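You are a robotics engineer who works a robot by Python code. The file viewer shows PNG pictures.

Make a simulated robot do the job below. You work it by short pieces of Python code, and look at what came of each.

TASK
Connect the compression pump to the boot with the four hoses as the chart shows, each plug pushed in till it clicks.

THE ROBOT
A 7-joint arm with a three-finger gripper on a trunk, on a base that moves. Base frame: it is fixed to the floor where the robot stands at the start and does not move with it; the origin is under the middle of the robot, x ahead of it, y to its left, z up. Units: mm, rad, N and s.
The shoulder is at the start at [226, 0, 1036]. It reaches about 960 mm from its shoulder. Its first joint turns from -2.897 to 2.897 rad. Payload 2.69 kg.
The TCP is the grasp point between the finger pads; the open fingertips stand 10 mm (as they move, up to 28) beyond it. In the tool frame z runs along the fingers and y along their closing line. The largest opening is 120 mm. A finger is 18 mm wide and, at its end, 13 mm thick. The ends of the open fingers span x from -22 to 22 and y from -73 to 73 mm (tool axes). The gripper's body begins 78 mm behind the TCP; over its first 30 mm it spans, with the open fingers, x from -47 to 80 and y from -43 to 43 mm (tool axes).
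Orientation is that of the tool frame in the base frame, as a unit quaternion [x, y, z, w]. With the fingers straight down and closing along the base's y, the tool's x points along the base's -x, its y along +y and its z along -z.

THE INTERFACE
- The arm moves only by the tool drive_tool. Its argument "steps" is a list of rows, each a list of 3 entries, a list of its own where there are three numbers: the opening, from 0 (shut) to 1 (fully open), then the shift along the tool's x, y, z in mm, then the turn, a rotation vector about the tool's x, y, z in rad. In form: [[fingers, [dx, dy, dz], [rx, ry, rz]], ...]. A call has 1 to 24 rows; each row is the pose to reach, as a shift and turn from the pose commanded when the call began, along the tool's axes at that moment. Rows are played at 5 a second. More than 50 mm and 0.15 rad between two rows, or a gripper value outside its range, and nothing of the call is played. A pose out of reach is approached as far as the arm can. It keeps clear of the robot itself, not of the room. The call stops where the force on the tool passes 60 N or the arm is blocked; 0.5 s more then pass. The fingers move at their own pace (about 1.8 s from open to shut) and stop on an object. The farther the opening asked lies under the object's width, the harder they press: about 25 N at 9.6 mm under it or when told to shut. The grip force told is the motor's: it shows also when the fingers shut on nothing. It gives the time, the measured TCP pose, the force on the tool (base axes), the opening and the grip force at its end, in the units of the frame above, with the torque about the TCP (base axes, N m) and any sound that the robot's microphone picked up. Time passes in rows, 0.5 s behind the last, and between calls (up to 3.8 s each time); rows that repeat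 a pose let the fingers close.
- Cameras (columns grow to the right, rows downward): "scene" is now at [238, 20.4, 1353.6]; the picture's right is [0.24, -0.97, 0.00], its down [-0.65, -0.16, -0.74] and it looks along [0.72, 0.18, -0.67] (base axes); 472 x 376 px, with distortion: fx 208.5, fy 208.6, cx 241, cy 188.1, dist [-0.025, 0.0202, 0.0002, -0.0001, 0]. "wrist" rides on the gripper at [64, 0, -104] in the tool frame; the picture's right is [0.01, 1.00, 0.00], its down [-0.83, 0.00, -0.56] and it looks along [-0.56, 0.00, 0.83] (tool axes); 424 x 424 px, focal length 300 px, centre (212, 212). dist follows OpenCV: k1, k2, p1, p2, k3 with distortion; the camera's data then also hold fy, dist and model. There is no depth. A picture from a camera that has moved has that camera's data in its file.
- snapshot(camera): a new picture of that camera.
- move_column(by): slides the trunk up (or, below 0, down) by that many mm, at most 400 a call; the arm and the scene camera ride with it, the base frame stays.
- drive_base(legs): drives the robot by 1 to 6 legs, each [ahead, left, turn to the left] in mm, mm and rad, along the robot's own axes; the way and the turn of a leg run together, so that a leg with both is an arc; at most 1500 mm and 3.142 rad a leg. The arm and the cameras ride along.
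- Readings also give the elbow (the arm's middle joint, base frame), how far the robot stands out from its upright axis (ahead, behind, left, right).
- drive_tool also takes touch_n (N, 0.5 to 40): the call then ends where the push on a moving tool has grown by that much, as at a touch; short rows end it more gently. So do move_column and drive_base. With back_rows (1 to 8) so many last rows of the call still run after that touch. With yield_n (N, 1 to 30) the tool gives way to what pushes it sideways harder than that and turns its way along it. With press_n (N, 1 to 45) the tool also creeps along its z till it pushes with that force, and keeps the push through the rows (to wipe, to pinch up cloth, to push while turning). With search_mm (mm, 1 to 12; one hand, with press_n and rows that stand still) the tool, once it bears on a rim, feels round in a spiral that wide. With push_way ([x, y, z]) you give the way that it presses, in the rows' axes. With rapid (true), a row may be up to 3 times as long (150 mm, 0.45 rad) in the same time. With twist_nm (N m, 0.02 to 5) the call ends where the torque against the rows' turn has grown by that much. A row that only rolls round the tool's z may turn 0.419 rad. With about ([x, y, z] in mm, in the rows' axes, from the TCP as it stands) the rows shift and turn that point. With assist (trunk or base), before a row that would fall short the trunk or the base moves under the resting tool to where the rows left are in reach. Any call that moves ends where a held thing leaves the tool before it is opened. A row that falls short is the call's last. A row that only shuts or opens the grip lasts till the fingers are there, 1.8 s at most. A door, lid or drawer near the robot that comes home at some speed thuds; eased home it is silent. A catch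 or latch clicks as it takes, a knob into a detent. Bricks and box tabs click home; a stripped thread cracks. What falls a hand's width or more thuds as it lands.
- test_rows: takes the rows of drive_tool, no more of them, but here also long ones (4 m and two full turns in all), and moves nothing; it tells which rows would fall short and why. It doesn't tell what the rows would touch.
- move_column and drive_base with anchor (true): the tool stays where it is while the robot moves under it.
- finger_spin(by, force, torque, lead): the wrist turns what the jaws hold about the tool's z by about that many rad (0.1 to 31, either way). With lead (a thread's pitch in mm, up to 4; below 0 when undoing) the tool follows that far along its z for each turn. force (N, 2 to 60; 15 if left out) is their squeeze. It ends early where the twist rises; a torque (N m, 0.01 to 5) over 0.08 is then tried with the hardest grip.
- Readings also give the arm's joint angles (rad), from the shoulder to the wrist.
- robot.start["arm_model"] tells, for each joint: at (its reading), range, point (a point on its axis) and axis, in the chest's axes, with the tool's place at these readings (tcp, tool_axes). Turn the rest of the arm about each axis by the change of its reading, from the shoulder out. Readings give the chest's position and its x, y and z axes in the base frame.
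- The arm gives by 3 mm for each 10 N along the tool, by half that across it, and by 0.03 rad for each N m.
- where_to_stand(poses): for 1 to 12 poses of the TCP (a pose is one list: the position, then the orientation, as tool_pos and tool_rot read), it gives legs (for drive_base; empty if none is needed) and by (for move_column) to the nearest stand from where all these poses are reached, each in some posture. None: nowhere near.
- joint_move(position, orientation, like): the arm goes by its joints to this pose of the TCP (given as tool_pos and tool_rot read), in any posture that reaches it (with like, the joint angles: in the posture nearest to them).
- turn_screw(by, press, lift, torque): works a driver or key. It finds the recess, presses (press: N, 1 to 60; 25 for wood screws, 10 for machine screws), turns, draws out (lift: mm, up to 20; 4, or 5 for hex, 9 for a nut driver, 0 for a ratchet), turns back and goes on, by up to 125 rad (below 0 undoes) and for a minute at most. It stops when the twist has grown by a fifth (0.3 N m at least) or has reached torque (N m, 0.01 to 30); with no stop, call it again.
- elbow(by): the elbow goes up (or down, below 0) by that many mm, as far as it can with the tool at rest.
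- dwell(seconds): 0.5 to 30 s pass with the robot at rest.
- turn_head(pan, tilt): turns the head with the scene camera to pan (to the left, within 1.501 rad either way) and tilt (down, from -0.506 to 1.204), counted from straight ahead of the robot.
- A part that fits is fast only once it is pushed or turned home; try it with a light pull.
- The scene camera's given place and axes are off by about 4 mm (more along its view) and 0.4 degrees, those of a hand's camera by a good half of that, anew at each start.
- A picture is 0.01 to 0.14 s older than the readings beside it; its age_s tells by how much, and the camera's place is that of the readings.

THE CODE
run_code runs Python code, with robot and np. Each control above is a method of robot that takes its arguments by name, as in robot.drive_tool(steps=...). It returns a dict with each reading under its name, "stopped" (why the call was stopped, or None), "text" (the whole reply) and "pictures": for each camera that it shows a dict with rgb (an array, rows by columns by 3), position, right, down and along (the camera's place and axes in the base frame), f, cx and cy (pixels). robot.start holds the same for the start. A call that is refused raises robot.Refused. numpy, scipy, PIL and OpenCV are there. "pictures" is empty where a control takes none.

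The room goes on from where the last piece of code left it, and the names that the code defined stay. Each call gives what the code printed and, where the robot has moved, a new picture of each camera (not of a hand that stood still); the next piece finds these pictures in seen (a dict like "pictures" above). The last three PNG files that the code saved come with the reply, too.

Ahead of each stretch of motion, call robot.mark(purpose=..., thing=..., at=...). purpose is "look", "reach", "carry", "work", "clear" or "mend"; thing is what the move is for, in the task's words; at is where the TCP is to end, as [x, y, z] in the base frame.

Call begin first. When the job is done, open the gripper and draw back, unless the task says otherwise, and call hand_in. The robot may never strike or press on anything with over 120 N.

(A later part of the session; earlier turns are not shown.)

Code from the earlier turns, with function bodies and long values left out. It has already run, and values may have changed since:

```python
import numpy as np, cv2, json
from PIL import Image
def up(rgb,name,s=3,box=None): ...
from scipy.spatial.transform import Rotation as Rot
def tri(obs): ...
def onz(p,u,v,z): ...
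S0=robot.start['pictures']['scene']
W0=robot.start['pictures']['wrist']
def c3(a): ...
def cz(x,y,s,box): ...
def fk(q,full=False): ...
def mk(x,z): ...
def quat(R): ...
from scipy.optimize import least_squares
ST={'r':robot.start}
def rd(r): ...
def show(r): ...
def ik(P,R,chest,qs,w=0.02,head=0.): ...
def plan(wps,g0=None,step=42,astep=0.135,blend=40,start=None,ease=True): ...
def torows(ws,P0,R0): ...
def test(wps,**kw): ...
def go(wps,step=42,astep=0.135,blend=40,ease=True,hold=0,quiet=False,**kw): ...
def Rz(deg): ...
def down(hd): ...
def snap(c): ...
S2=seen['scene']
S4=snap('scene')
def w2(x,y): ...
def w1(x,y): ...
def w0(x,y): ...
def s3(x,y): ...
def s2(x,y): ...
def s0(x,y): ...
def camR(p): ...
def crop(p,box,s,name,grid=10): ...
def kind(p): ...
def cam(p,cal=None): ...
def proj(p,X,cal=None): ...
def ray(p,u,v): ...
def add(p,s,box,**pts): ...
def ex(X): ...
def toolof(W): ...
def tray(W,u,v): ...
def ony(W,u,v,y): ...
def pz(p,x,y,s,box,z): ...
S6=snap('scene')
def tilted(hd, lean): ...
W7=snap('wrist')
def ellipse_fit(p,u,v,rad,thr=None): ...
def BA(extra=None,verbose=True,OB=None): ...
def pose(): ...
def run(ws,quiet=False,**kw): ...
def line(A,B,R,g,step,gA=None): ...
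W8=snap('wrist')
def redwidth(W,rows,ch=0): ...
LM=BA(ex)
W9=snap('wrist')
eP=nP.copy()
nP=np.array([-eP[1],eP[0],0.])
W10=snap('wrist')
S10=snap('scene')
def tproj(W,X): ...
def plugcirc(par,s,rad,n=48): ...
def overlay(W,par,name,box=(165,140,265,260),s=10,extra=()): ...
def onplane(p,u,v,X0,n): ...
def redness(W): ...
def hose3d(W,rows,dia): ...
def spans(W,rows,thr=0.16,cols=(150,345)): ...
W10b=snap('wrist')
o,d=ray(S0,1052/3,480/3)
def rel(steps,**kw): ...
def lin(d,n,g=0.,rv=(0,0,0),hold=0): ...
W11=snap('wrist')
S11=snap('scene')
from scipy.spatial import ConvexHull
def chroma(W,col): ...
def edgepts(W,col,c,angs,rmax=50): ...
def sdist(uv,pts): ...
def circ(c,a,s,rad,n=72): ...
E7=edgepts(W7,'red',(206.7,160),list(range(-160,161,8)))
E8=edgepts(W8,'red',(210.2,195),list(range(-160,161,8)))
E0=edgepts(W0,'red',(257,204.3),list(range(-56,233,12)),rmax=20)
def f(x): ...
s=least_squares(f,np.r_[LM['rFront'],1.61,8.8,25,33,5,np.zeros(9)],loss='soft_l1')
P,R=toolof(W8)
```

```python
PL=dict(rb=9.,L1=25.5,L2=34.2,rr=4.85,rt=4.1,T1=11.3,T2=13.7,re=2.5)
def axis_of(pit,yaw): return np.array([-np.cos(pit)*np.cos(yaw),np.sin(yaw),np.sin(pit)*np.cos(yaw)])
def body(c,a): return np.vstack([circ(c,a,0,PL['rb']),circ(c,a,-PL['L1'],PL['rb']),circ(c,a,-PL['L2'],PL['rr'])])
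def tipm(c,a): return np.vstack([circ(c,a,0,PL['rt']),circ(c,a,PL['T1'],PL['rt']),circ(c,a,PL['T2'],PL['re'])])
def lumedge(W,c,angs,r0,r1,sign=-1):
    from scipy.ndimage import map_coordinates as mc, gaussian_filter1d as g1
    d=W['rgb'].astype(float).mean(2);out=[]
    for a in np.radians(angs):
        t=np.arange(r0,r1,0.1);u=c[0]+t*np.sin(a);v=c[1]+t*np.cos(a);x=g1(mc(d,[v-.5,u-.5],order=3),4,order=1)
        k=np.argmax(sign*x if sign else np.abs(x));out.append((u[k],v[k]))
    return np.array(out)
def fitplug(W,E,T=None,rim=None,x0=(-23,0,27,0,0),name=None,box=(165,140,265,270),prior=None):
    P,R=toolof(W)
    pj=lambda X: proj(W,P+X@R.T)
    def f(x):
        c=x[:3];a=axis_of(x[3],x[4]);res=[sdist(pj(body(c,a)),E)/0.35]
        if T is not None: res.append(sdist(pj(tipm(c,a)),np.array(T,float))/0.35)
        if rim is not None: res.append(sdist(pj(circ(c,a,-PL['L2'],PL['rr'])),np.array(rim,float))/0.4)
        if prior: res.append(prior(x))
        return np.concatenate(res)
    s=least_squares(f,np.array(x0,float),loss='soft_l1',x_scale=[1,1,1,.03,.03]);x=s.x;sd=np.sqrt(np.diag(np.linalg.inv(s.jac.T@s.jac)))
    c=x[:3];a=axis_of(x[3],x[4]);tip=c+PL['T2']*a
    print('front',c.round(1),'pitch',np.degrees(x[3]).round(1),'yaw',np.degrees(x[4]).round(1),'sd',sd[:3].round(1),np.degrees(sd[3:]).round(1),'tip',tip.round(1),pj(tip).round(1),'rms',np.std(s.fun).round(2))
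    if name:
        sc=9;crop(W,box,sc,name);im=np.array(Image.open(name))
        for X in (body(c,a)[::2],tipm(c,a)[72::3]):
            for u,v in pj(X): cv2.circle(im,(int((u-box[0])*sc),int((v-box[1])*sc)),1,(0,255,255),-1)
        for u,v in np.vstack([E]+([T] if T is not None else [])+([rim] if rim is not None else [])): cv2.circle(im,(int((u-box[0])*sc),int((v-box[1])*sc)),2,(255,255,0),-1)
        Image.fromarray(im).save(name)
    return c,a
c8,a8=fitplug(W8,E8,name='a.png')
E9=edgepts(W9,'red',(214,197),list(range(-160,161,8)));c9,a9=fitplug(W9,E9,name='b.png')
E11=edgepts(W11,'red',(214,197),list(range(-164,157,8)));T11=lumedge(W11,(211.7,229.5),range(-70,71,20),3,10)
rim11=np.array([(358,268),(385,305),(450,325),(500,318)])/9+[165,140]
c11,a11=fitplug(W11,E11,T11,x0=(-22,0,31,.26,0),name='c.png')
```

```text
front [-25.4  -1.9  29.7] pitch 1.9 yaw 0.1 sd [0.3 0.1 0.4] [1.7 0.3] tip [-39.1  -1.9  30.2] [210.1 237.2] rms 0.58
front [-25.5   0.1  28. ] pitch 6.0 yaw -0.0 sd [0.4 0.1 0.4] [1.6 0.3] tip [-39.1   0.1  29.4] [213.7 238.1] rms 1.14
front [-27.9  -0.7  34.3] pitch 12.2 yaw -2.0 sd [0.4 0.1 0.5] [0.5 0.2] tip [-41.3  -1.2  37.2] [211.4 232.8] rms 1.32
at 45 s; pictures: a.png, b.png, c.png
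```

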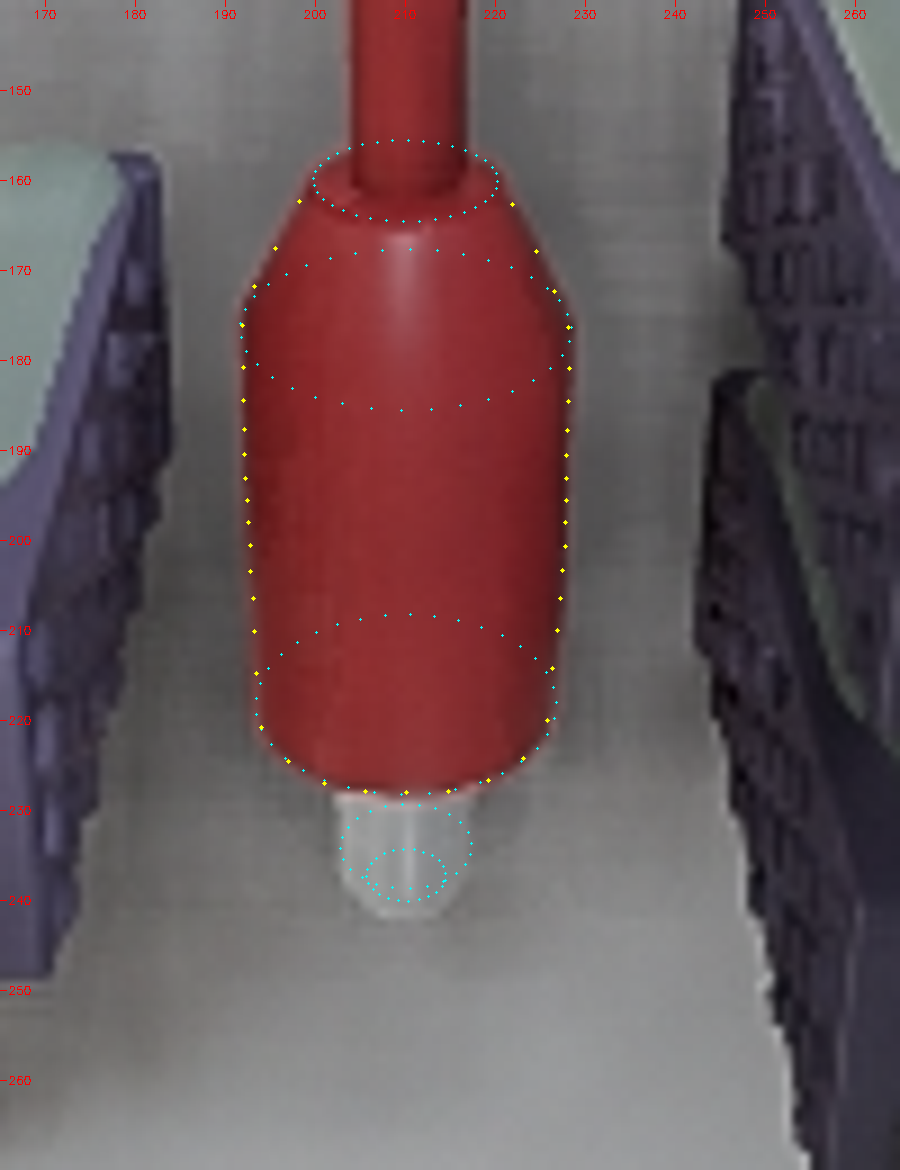

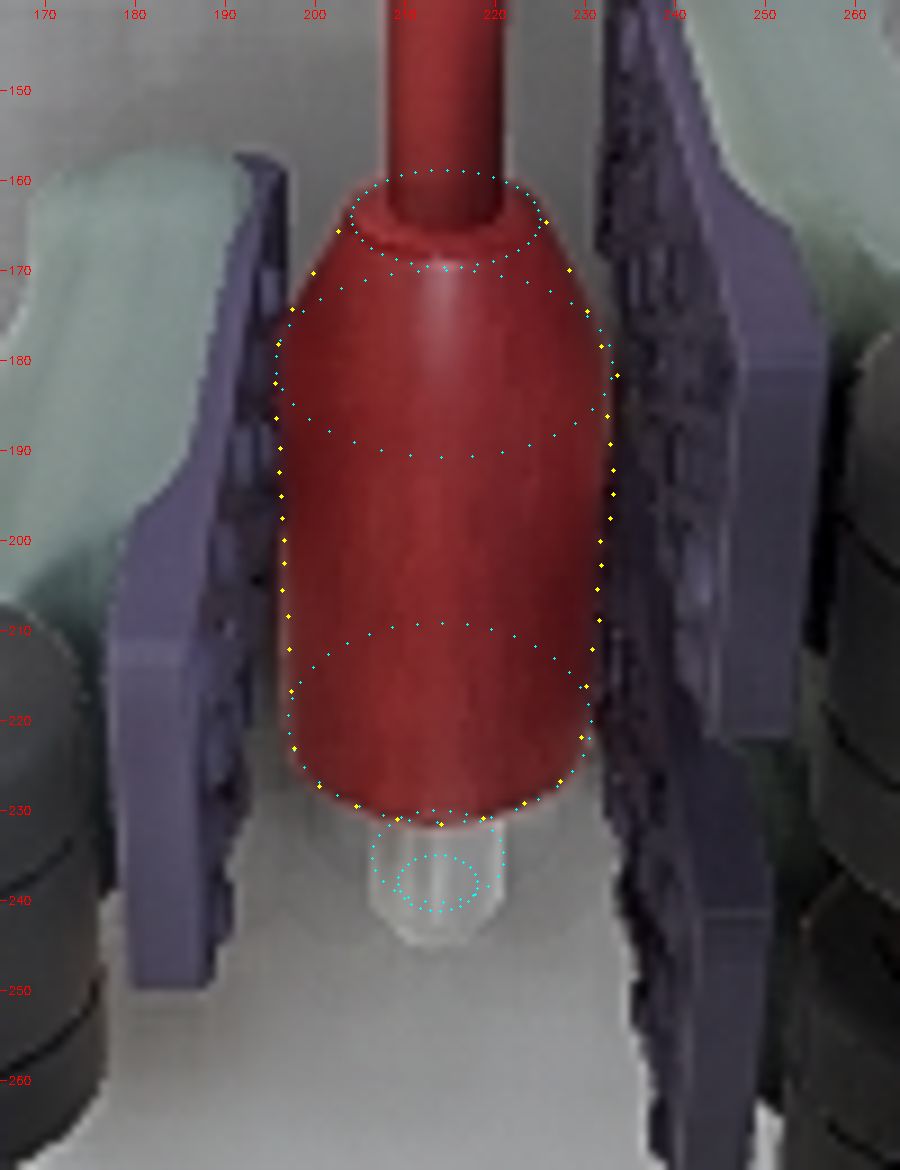

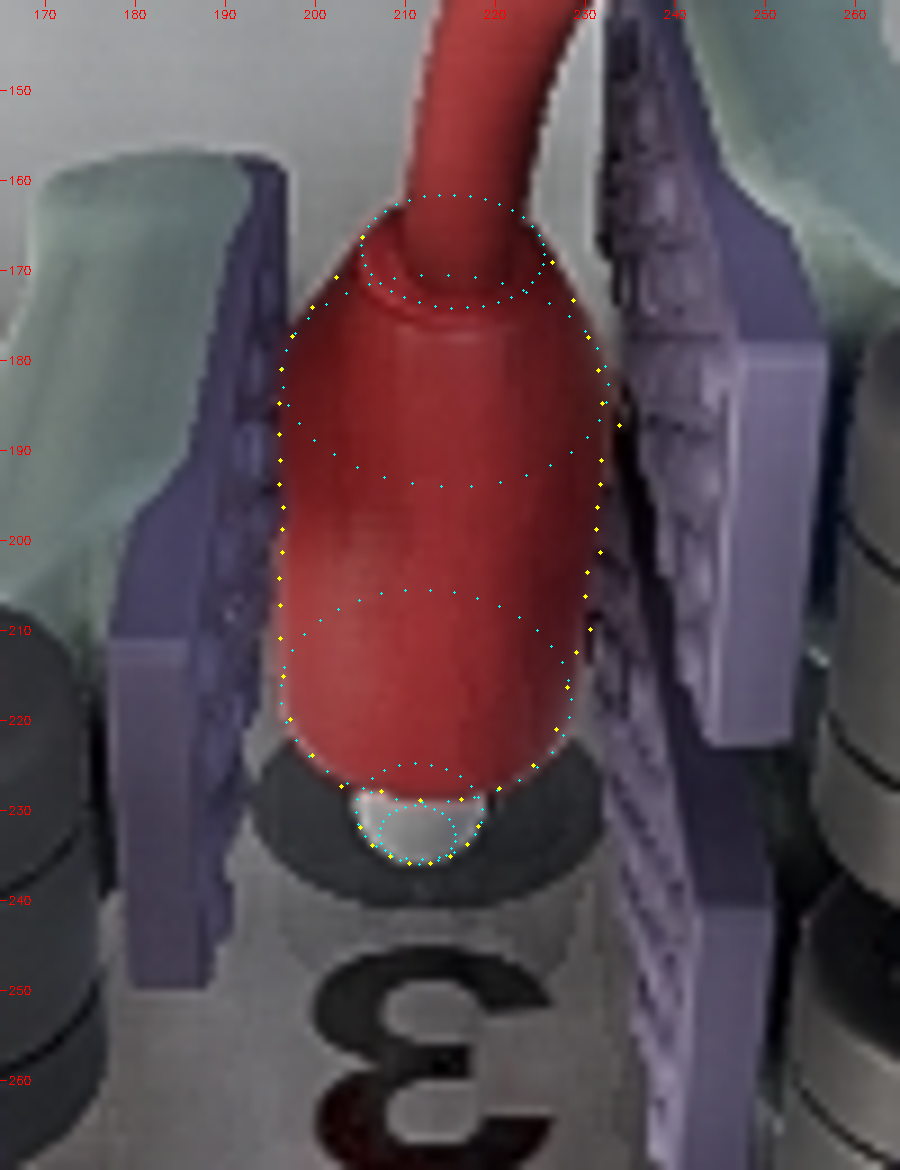

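```python
PL=dict(rb=8.82,L1=25.0,L2=33.5,rr=4.78,rt=4.1,T1=12.0,T2=14.4,re=2.5)
c11,a11=fitplug(W11,E11,T11,x0=(-22,0,31,.26,0))
def refine(W,obs,sp=1.2,sr=0.003):
    """tool pose in the landmark frame from pixel observations [(X,(u,v))]"""
    P,R=toolof(W);X=np.array([o[0] for o in obs]);uv=np.array([o[1] for o in obs],float)
    def f(x):
        Rn=Rot.from_rotvec(x[3:]).as_matrix()@R;Xt=(X-(P+x[:3]))@Rn
        return np.r_[((proj(W,P+Xt@R.T)-uv)/0.25).ravel(),x[:3]/sp,x[3:]/sr]
    s=least_squares(f,np.zeros(6),x_scale=[1,1,1,.003,.003,.003]);x=s.x
    print('refine',x[:3].round(1),x[3:].round(4),'res px',(s.fun[:-6]*.25).round(2))
    return P+x[:3],Rot.from_rotvec(x[3:]).as_matrix()@R
def align(a,n,R):
    """smallest turn of R that lays the plug's axis a (tool) along n (world)"""
    w=R@a;v=np.cross(w,n);return Rot.from_rotvec(v/np.linalg.norm(v)*np.arctan2(np.linalg.norm(v),w@n)).as_matrix()@R
def runfrom(P,R,ws,**kw):
    r=rd(robot.drive_tool(steps=torows(ws,P,R),**kw));ST['g']=ws[-1][2];show(r);return r
def about(P,R,pt,Xnew,Rnew,n,g=0.,hold=0):
    """rows that take tool point pt to Xnew and the tool to Rnew"""
    X0=P+R@pt;rv=Rot.from_matrix(Rnew@R.T).as_rotvec();ws=[]
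    for i in range(n):
        t=(i+1)/n;Ri=Rot.from_rotvec(rv*t).as_matrix()@R;ws.append((X0+(Xnew-X0)*t-Ri@pt,Ri,g))
    return ws+[ws[-1]]*hold
P,R=refine(W11,[(LM['s4'],(119.7,228.1)),(LM['s1'],(399.3,228.7))],sp=2)
tip=c11+PL['T2']*a11;d=P+R@tip-LM['s3'];print('tip - hole: along',d@nP,'side',d@eP,'up',d[2])
Rn=align(a11,nP,R);print(Rn.round(3))
ws=about(P,R,tip,LM['s3']-4*nP,Rn,6,hold=1)
print(robot.test_rows(steps=torows(ws,P,R))['text'])
```

```text
front [-25.4  -0.7  31.2] pitch 14.4 yaw -2.0 sd [0.3 0.1 0.5] [0.4 0.2] tip [-39.3  -1.2  34.8] [211.4 232.6] rms 1.22
refine [-0.1  0.1  0.7] [ 0.0001  0.0001 -0.    ] res px [-0.    0.    0.01  0.  ]
tip - hole: along -1.6211244246041256 side 0.7076871980243528 up 6.407464230116716
[[ 0.098 -0.995 -0.016]
 [-0.964 -0.099  0.247]
 [-0.248 -0.009 -0.969]]
every row is in reach
at 45 s; pictures: scene, wrist
```

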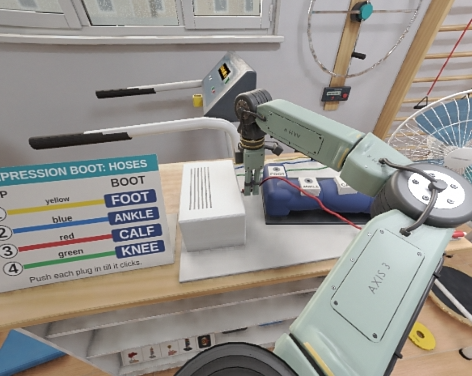

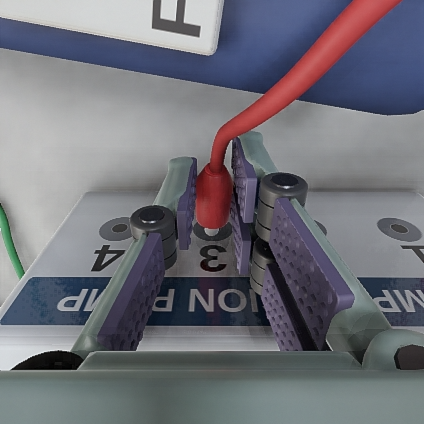

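```python
r=runfrom(P,R,ws,touch_n=8)
W12=snap('wrist');up(W12['rgb'],'w.png',3);crop(W12,(165,140,265,270),9,'c.png');S12=snap('scene');crop(S12,(215,135,295,205),12,'b.png')
```

```text
{'stopped': None, 'time': 46.8, 'tool_pos': [791.3, 339.4, 943.2], 'tool_rot': [0.737, -0.665, -0.087, -0.084], 'contact_force': [-1.7, 5.5, 6.2], 'torque': [-0.44, 0.0, -0.15], 'finger_gap': 18.1, 'grasp_force': 24.6, 'joint angles': [1.108, 1.742, -1.384, 1.62, -1.171, 1.632, 2.035], 'elbow': [474.8, 130.0, 1102.9]}
{"joints allow a turn about the tool's z of": [1.222, -5.061]}
at 47 s; pictures: scene, wrist, w.png, c.png, b.png
```

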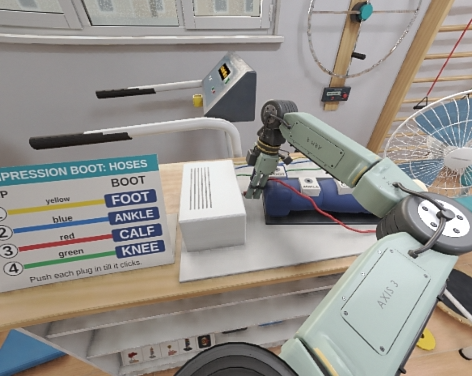

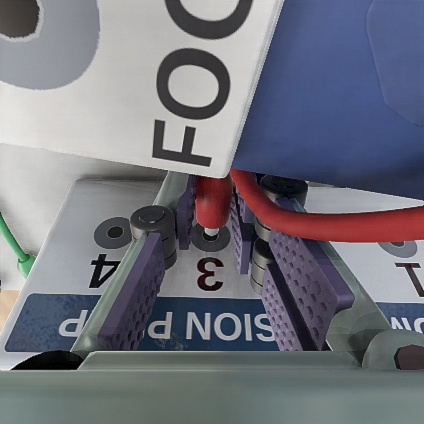

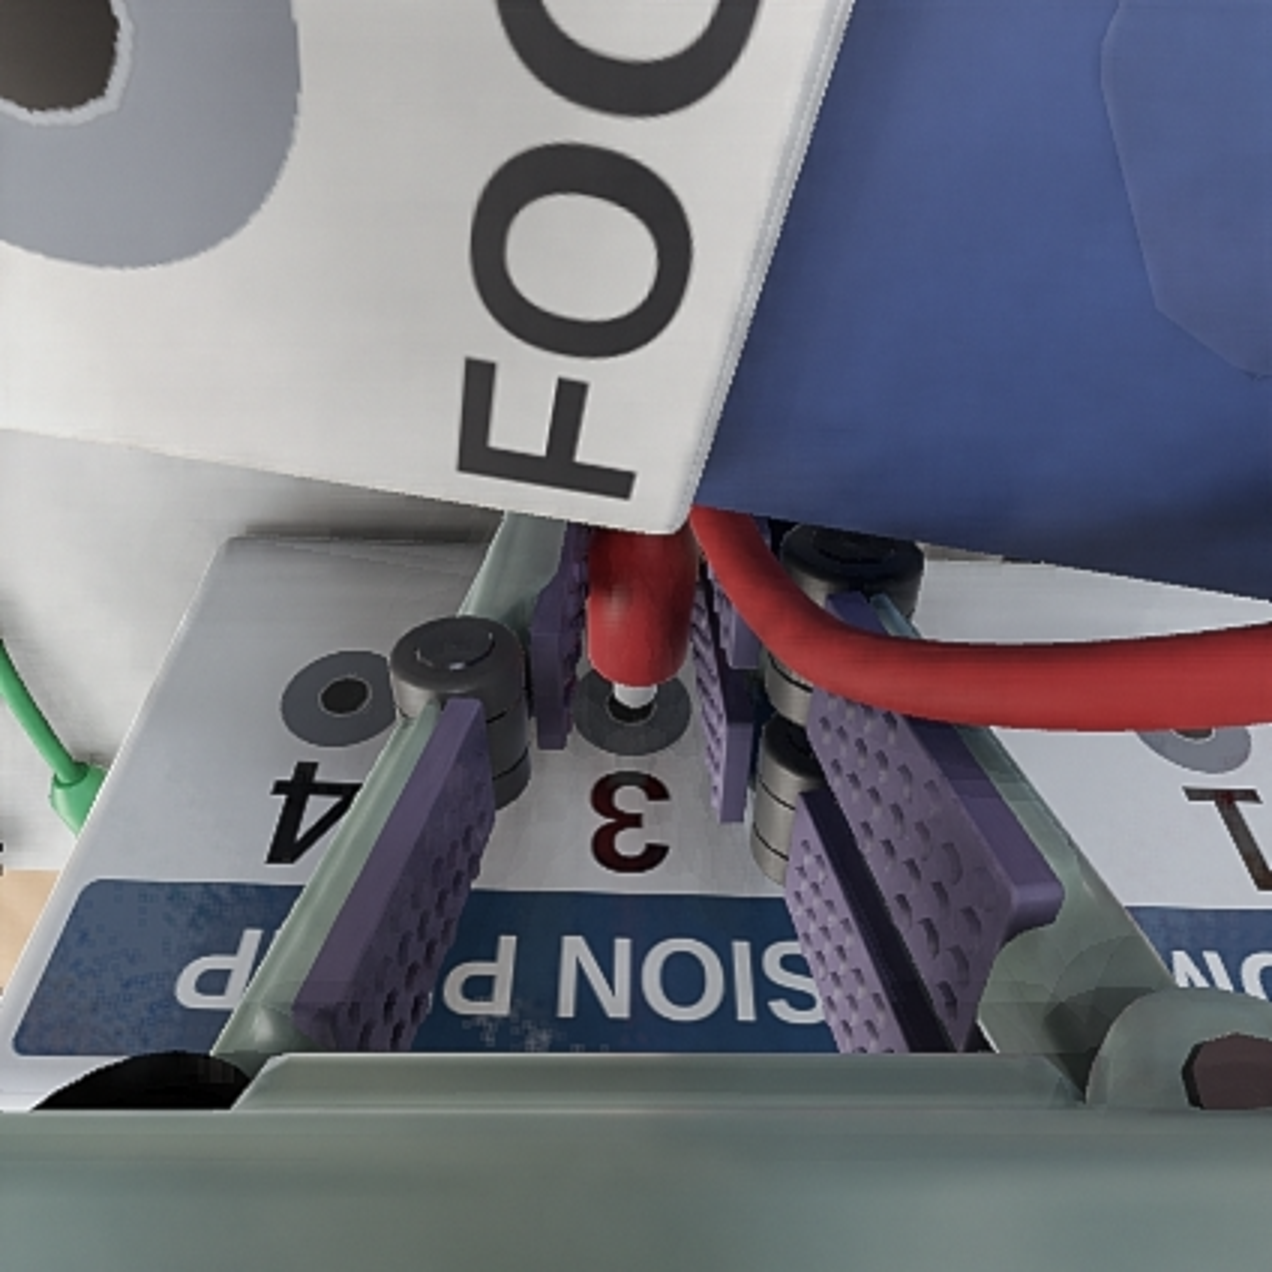

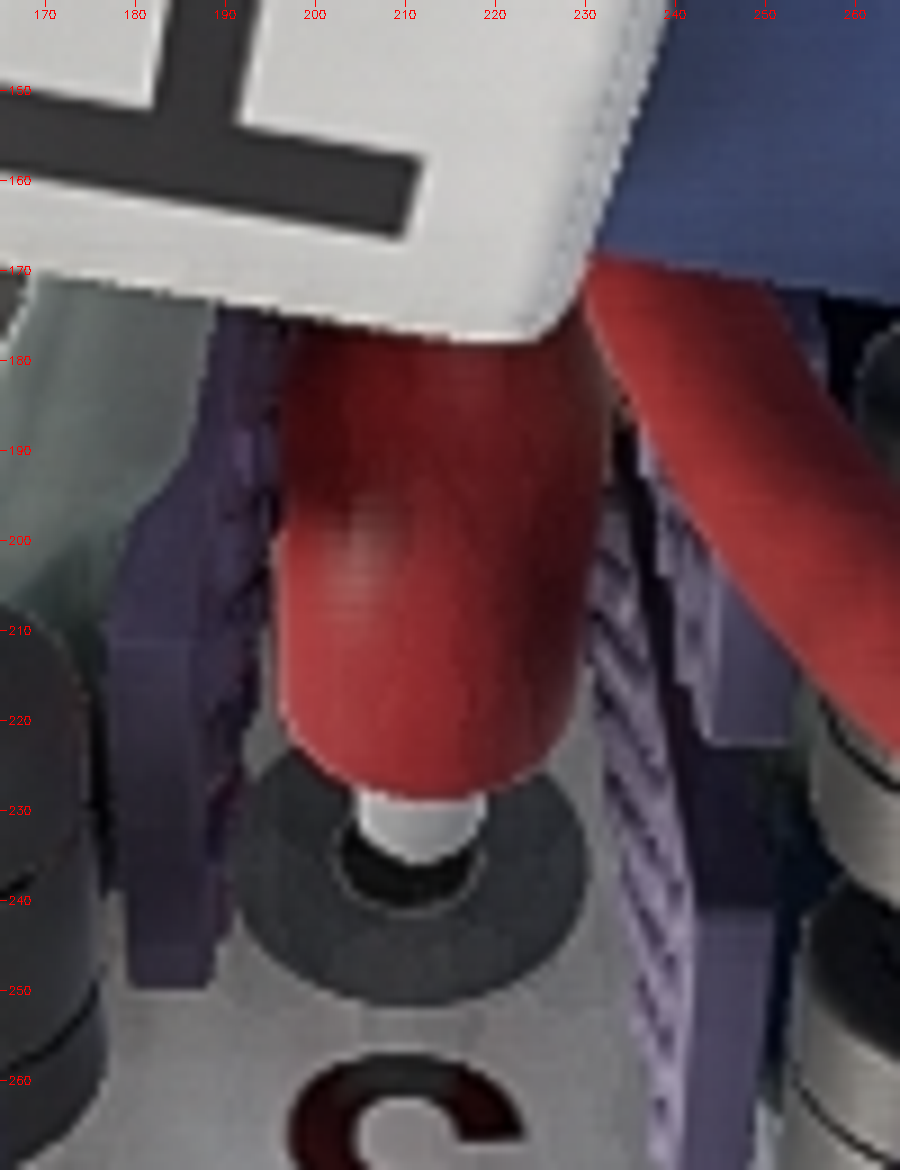

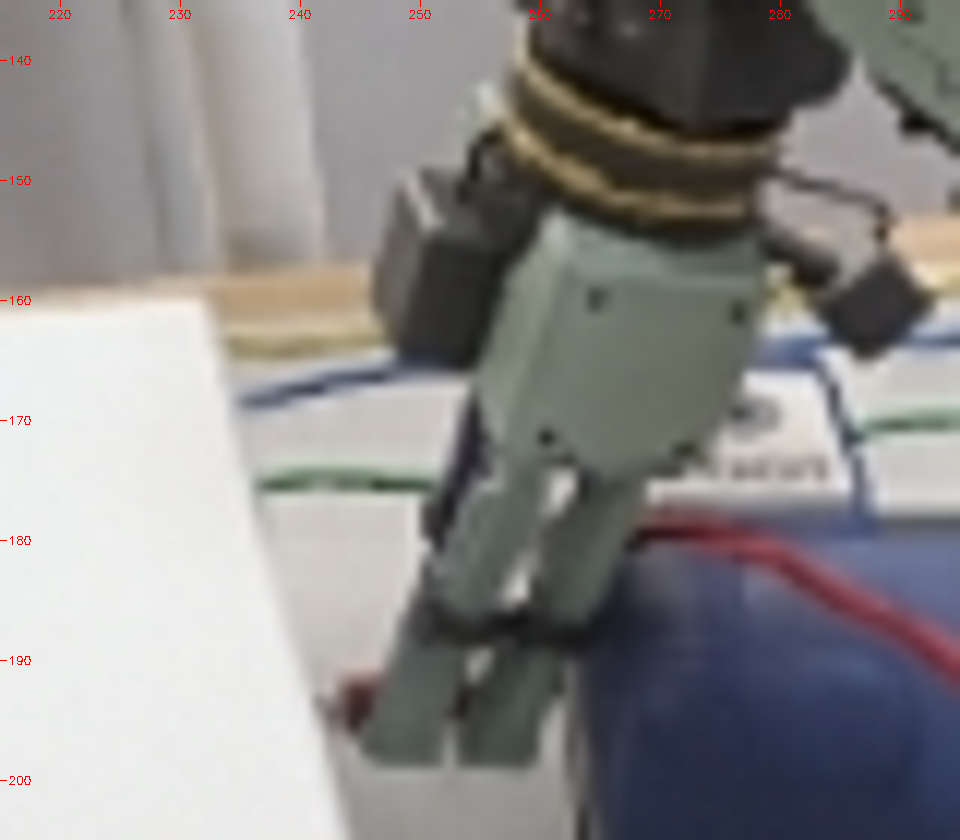

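```python
print(ellipse_fit(W12,114.8,231.5,9))
P,R=refine(W12,[(LM['s4'],(114.8,231.5)),(LM['s3'],(210.5,235.5))],sp=1.5)
T12=lumedge(W12,(212,229.5),range(-70,71,20),3,10);print((T12-T11).mean(0))
d=P+R@tip-LM['s3'];print('tip - hole: along',d@nP,'side',d@eP,'up',d[2],'axis',R@a11)
```

```text
(114.9345474243164, 232.06847667694092, 10.66178035736084, 15.2070894241333)
refine [0.1 0.5 0. ] [ 0.0003 -0.0037  0.003 ] res px [ 0.01  0.34 -0.01 -0.34]
[ 0.17437963 -0.07544065]
tip - hole: along -3.0561652365664376 side -0.4253420634847126 up 0.5008070650284253 axis [-0.0692877   0.99755319 -0.00931966]
at 47 s; pictures: none, as the robot has not moved
```

```python
robot.mark(purpose="work",thing="red hose, plug into pump socket 3",at=(P+18*nP).round().tolist())
off=0.4*eP+np.array([0,0,0.4])
ws=[(P+off+nP*s_,R,0.) for s_ in np.arange(1.5,21.1,1.5)]
r=runfrom(P,R,ws,touch_n=20);print(r['text'])
W13=snap('wrist');up(W13['rgb'],'w.png',3);crop(W13,(165,140,265,270),9,'c.png');S13=snap('scene');crop(S13,(165,135,295,255),8,'b.png')
```

```text
{'stopped': None, 'time': 50.4, 'tool_pos': [792.1, 353.0, 942.4], 'tool_rot': [0.736, -0.666, -0.088, -0.086], 'contact_force': [0.1, -6.7, -0.8], 'torque': [-0.23, 0.02, 0.03], 'finger_gap': 18.1, 'grasp_force': 25.2, 'joint angles': [1.087, 1.731, -1.377, 1.641, -1.18, 1.627, 2.079], 'elbow': [480.4, 128.2, 1103.2]}
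{"joints allow a turn about the tool's z of": [1.047, -5.061]}
time: 50.4
tool_pos: [792.1, 353.0, 942.4]
tool_rot: [0.736, -0.666, -0.088, -0.086]
contact_force: [0.1, -6.7, -0.8]
torque: [-0.23, 0.02, 0.03]
finger_gap: 18.1
grasp_force: 25.2
joint angles: [1.087, 1.731, -1.377, 1.641, -1.18, 1.627, 2.079]
elbow: [480.4, 128.2, 1103.2]
joints allow a turn about the tool's z of: [1.047, -5.061]
trunk travel left (down, up): [-612.0, 1.0]
robot x, y, heading: [57.6, 432.4, -0.007]
stands out: [786.0, 306.0, 306.0, 365.0]
chest position: [186.1, 430.8, 1036.0]
chest axes: [[1.0, -0.0031, -0.0001], [0.0031, 1.0, 0.0004], [0.0001, -0.0004, 1.0]]
head pan, tilt: [-0.099, 0.702]
at 50 s; pictures: scene, wrist, w.png, c.png, b.png
```

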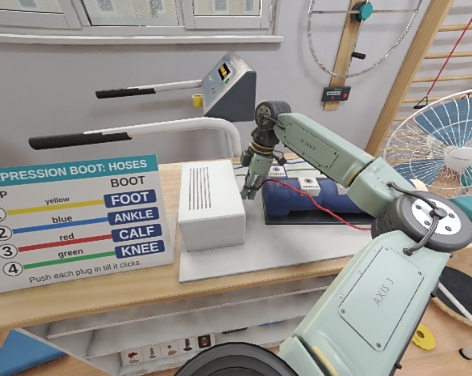

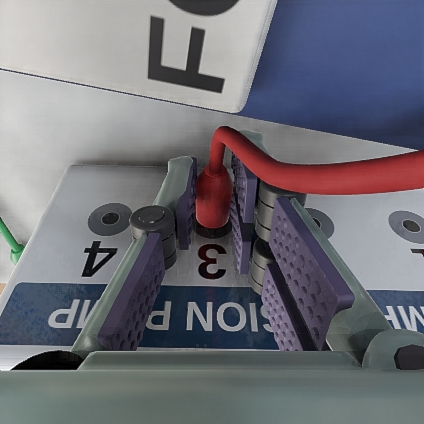

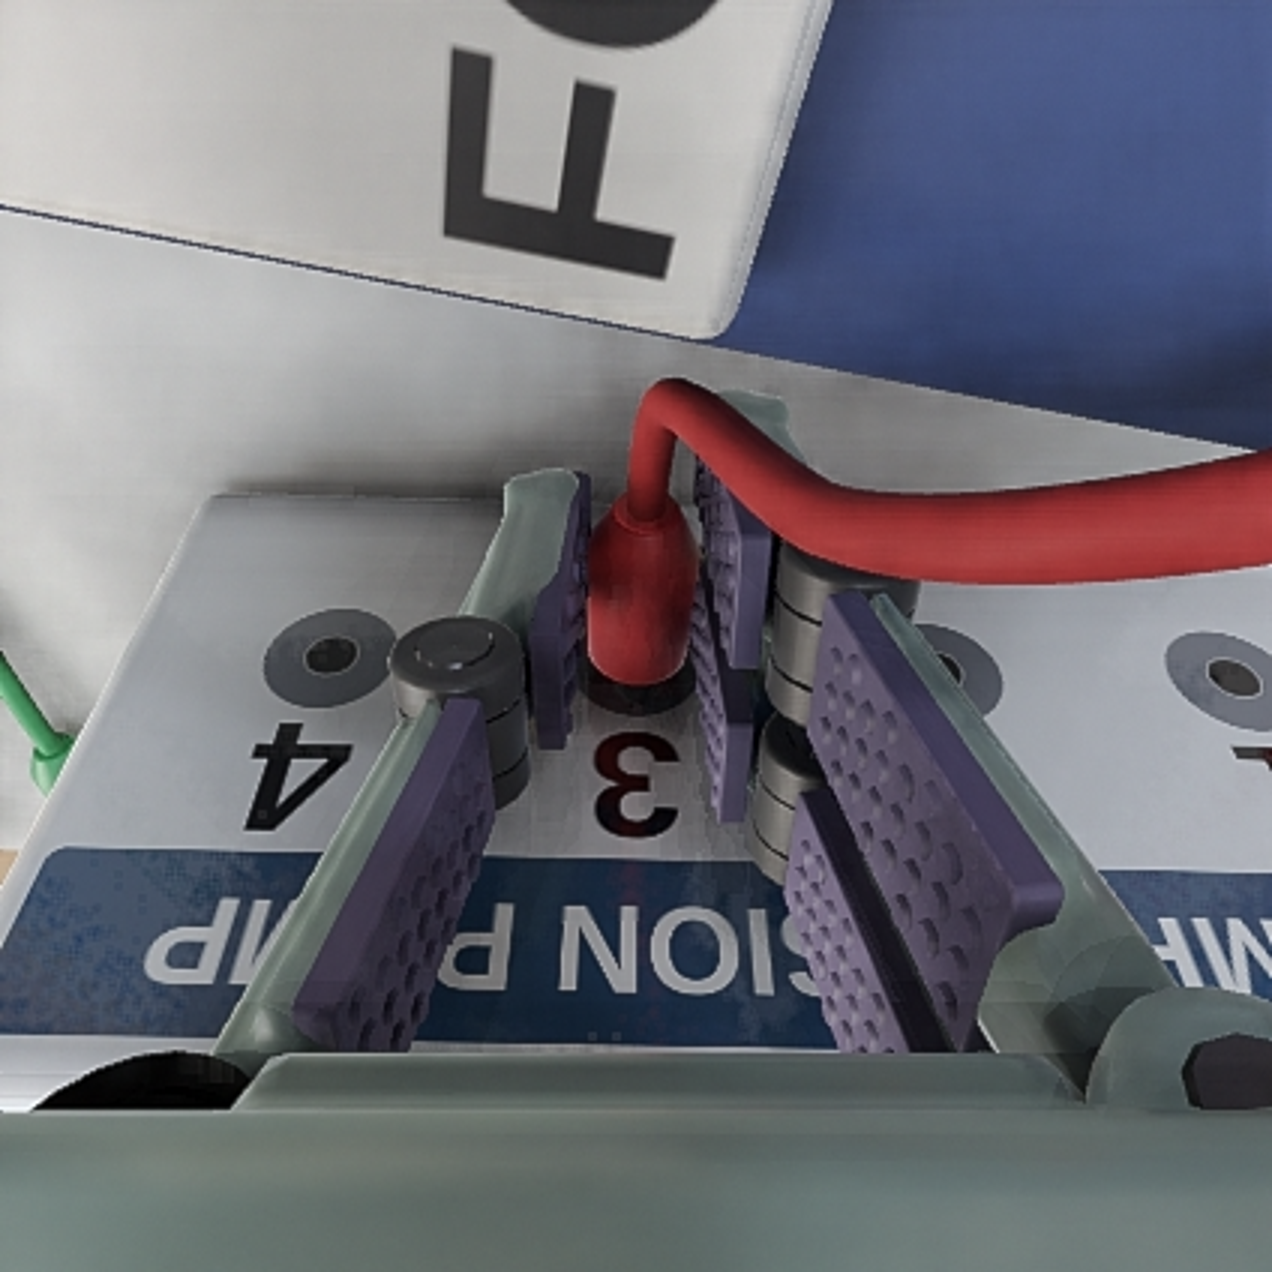

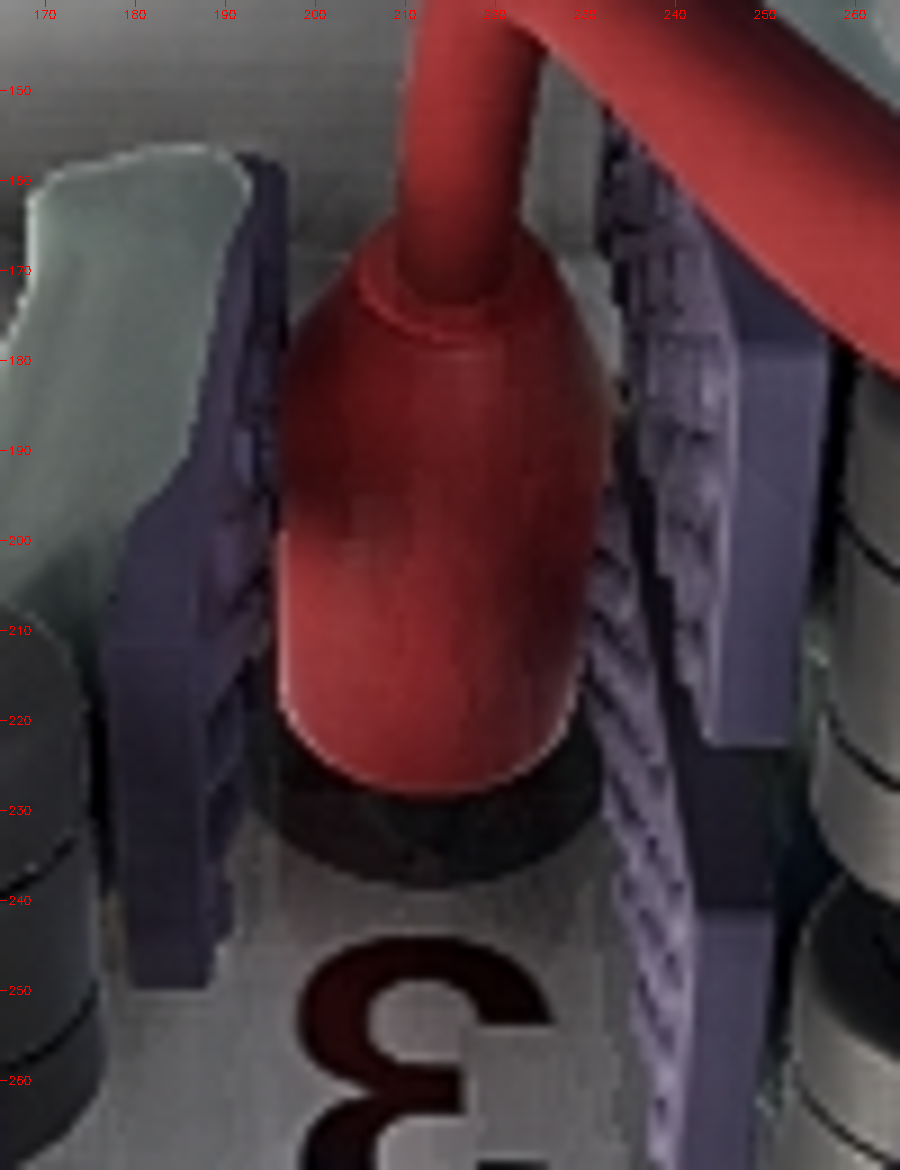

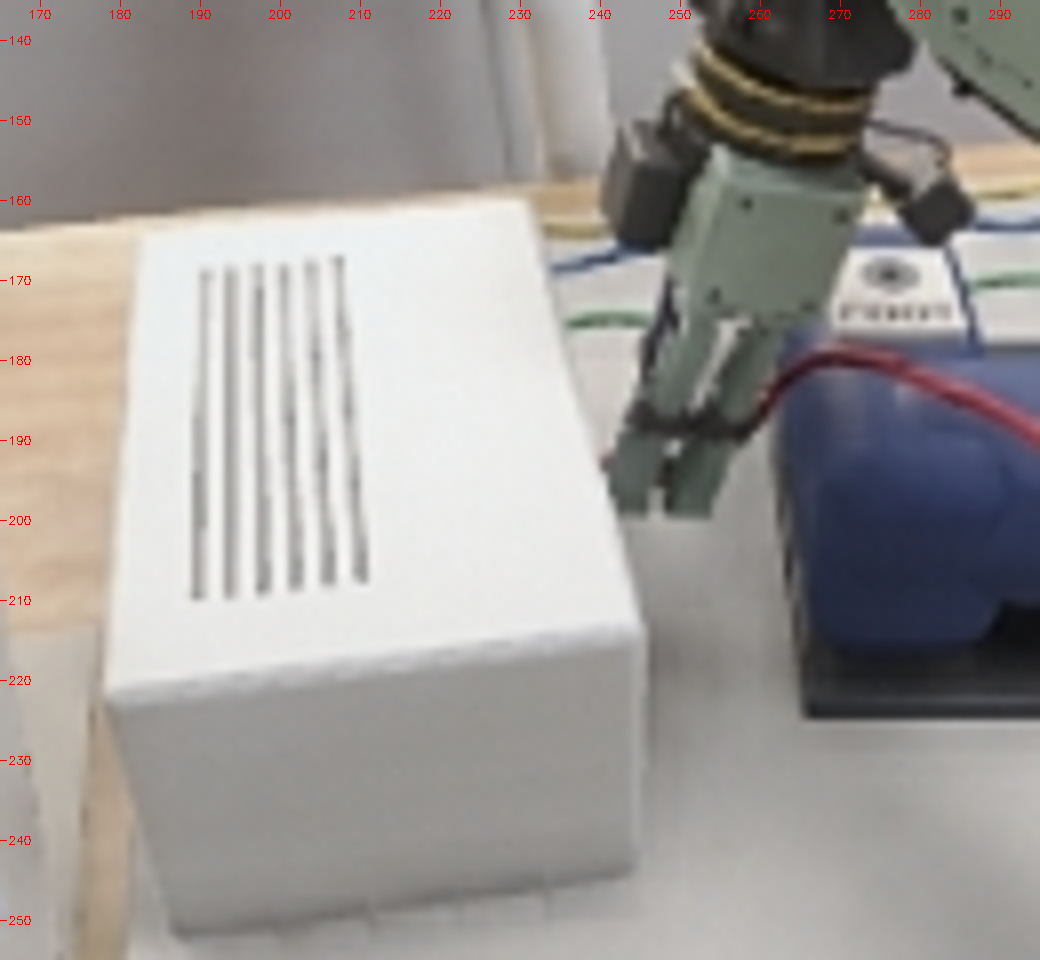

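```python
P,R=refine(W13,[(LM['s4'],(110.2,218.4)),(LM['s1'],(411.7,226.2))],sp=1.5)
d=P+R@tip-LM['s3'];print('tip - hole: along',d@nP,'side',d@eP,'up',d[2],'axis',R@a11)
ws=[(P+nP*s_,R,0.) for s_ in np.arange(1.5,12.1,1.5)]
r=runfrom(P,R,ws,touch_n=18);print(r['text'])
W14=snap('wrist');up(W14['rgb'],'w.png',3);crop(W14,(165,140,265,270),9,'c.png');S14=snap('scene');crop(S14,(165,135,295,255),8,'b.png')
```

```text
refine [-0.5 -3.3 -1.1] [-0.0007  0.0039 -0.0025] res px [-0.02 -0.13  0.03  0.09]
tip - hole: along 11.042694150468199 side 0.12827685555375154 up -0.5247901587823662 axis [-0.06263259  0.99802576 -0.00466354]
{'stopped': None, 'time': 52.2, 'tool_pos': [790.8, 364.2, 943.1], 'tool_rot': [0.735, -0.667, -0.089, -0.088], 'contact_force': [1.1, -9.8, 3.0], 'torque': [-0.07, -0.02, 0.06], 'finger_gap': 18.1, 'grasp_force': 24.9, 'joint angles': [1.079, 1.735, -1.375, 1.656, -1.176, 1.616, 2.105], 'elbow': [485.5, 134.5, 1102.6]}
{"joints allow a turn about the tool's z of": [1.047, -5.061]}
time: 52.2
tool_pos: [790.8, 364.2, 943.1]
tool_rot: [0.735, -0.667, -0.089, -0.088]
contact_force: [1.1, -9.8, 3.0]
torque: [-0.07, -0.02, 0.06]
finger_gap: 18.1
grasp_force: 24.9
joint angles: [1.079, 1.735, -1.375, 1.656, -1.176, 1.616, 2.105]
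elbow: [485.5, 134.5, 1102.6]
joints allow a turn about the tool's z of: [1.047, -5.061]
trunk travel left (down, up): [-612.0, 1.0]
robot x, y, heading: [57.6, 432.5, -0.007]
stands out: [785.0, 306.0, 306.0, 363.0]
chest position: [186.0, 430.6, 1036.0]
chest axes: [[1.0, -0.0031, 0.0], [0.0031, 1.0, 0.0006], [0.0, -0.0006, 1.0]]
head pan, tilt: [-0.099, 0.702]
at 52 s; pictures: scene, wrist, w.png, c.png, b.png
```

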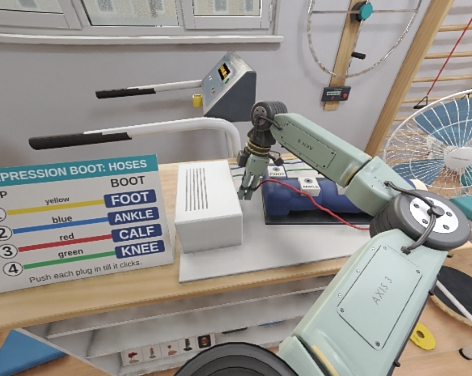

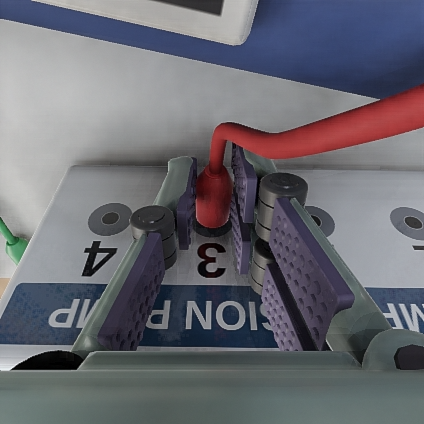

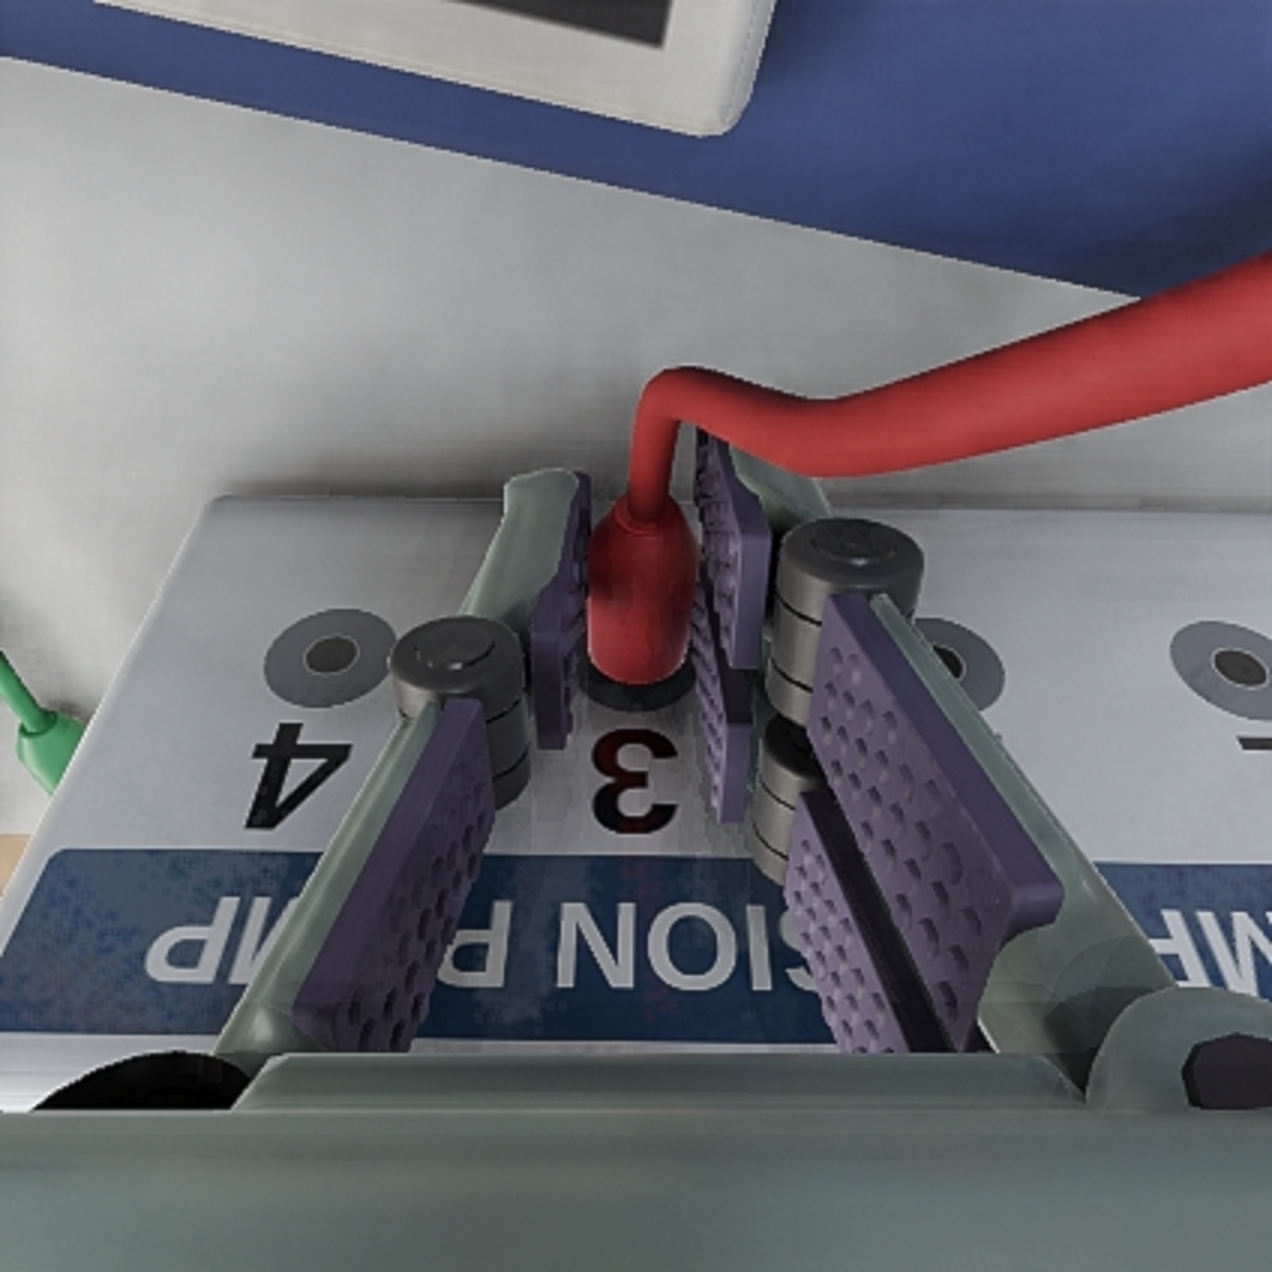

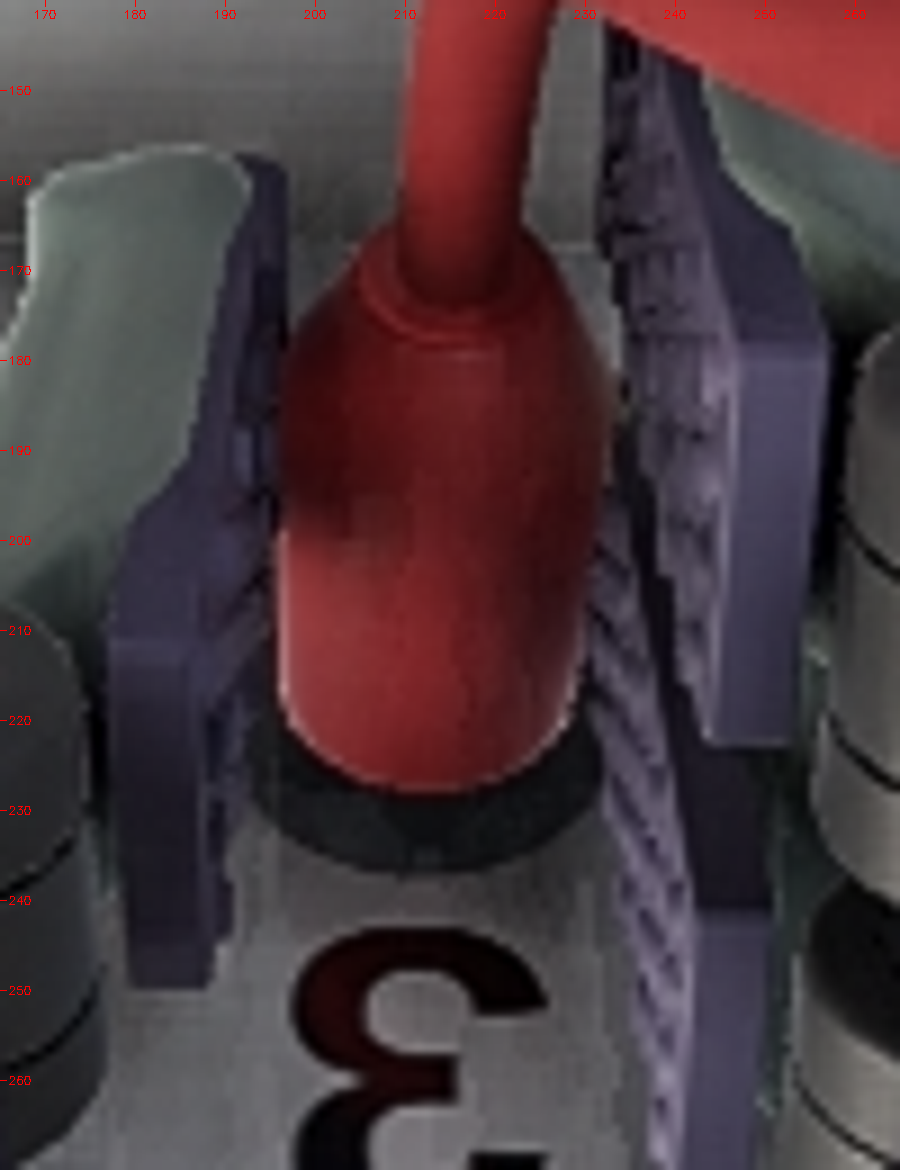

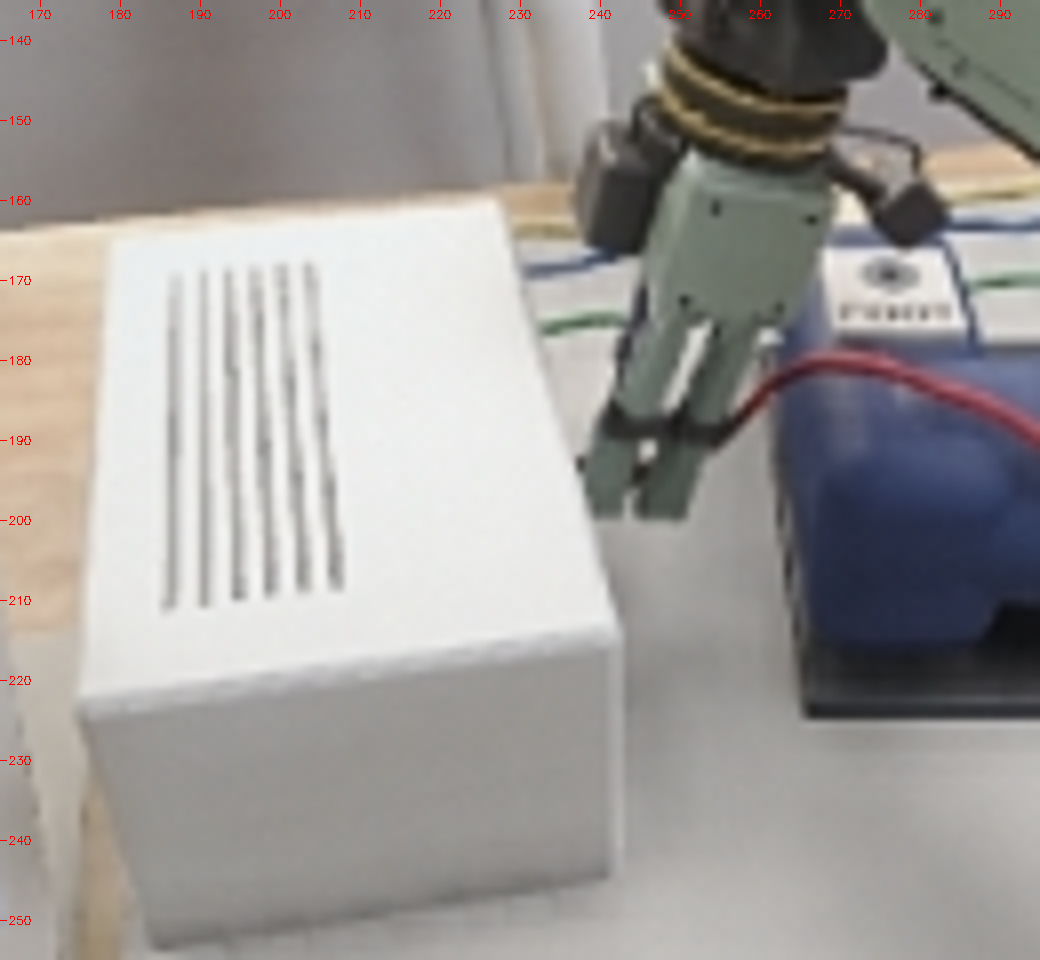

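```python
robot.mark(purpose="work",thing="red hose plug, light pull to check it",at=[791,358,943])
P,R=pose()
ws=[(P-nP*s_,R,0.) for s_ in np.arange(2,12.1,2)];ws+=[ws[-1]]*2
r=runfrom(P,R,ws)
W15=snap('wrist');up(W15['rgb'],'w.png',3);crop(W15,(165,140,265,270),9,'c.png')
```

```text
{'stopped': None, 'time': 53.9, 'tool_pos': [791.0, 355.8, 943.1], 'tool_rot': [0.736, -0.665, -0.091, -0.09], 'contact_force': [0.1, 0.2, 0.6], 'torque': [0.01, -0.05, -0.02], 'finger_gap': 18.1, 'grasp_force': 25.3, 'joint angles': [1.089, 1.731, -1.375, 1.644, -1.173, 1.62, 2.079], 'elbow': [480.5, 130.1, 1102.3]}
{'mean force': [0.33, 0.53, 0.19], "joints allow a turn about the tool's z of": [1.047, -5.061]}
at 54 s; pictures: scene, wrist, w.png, c.png
```

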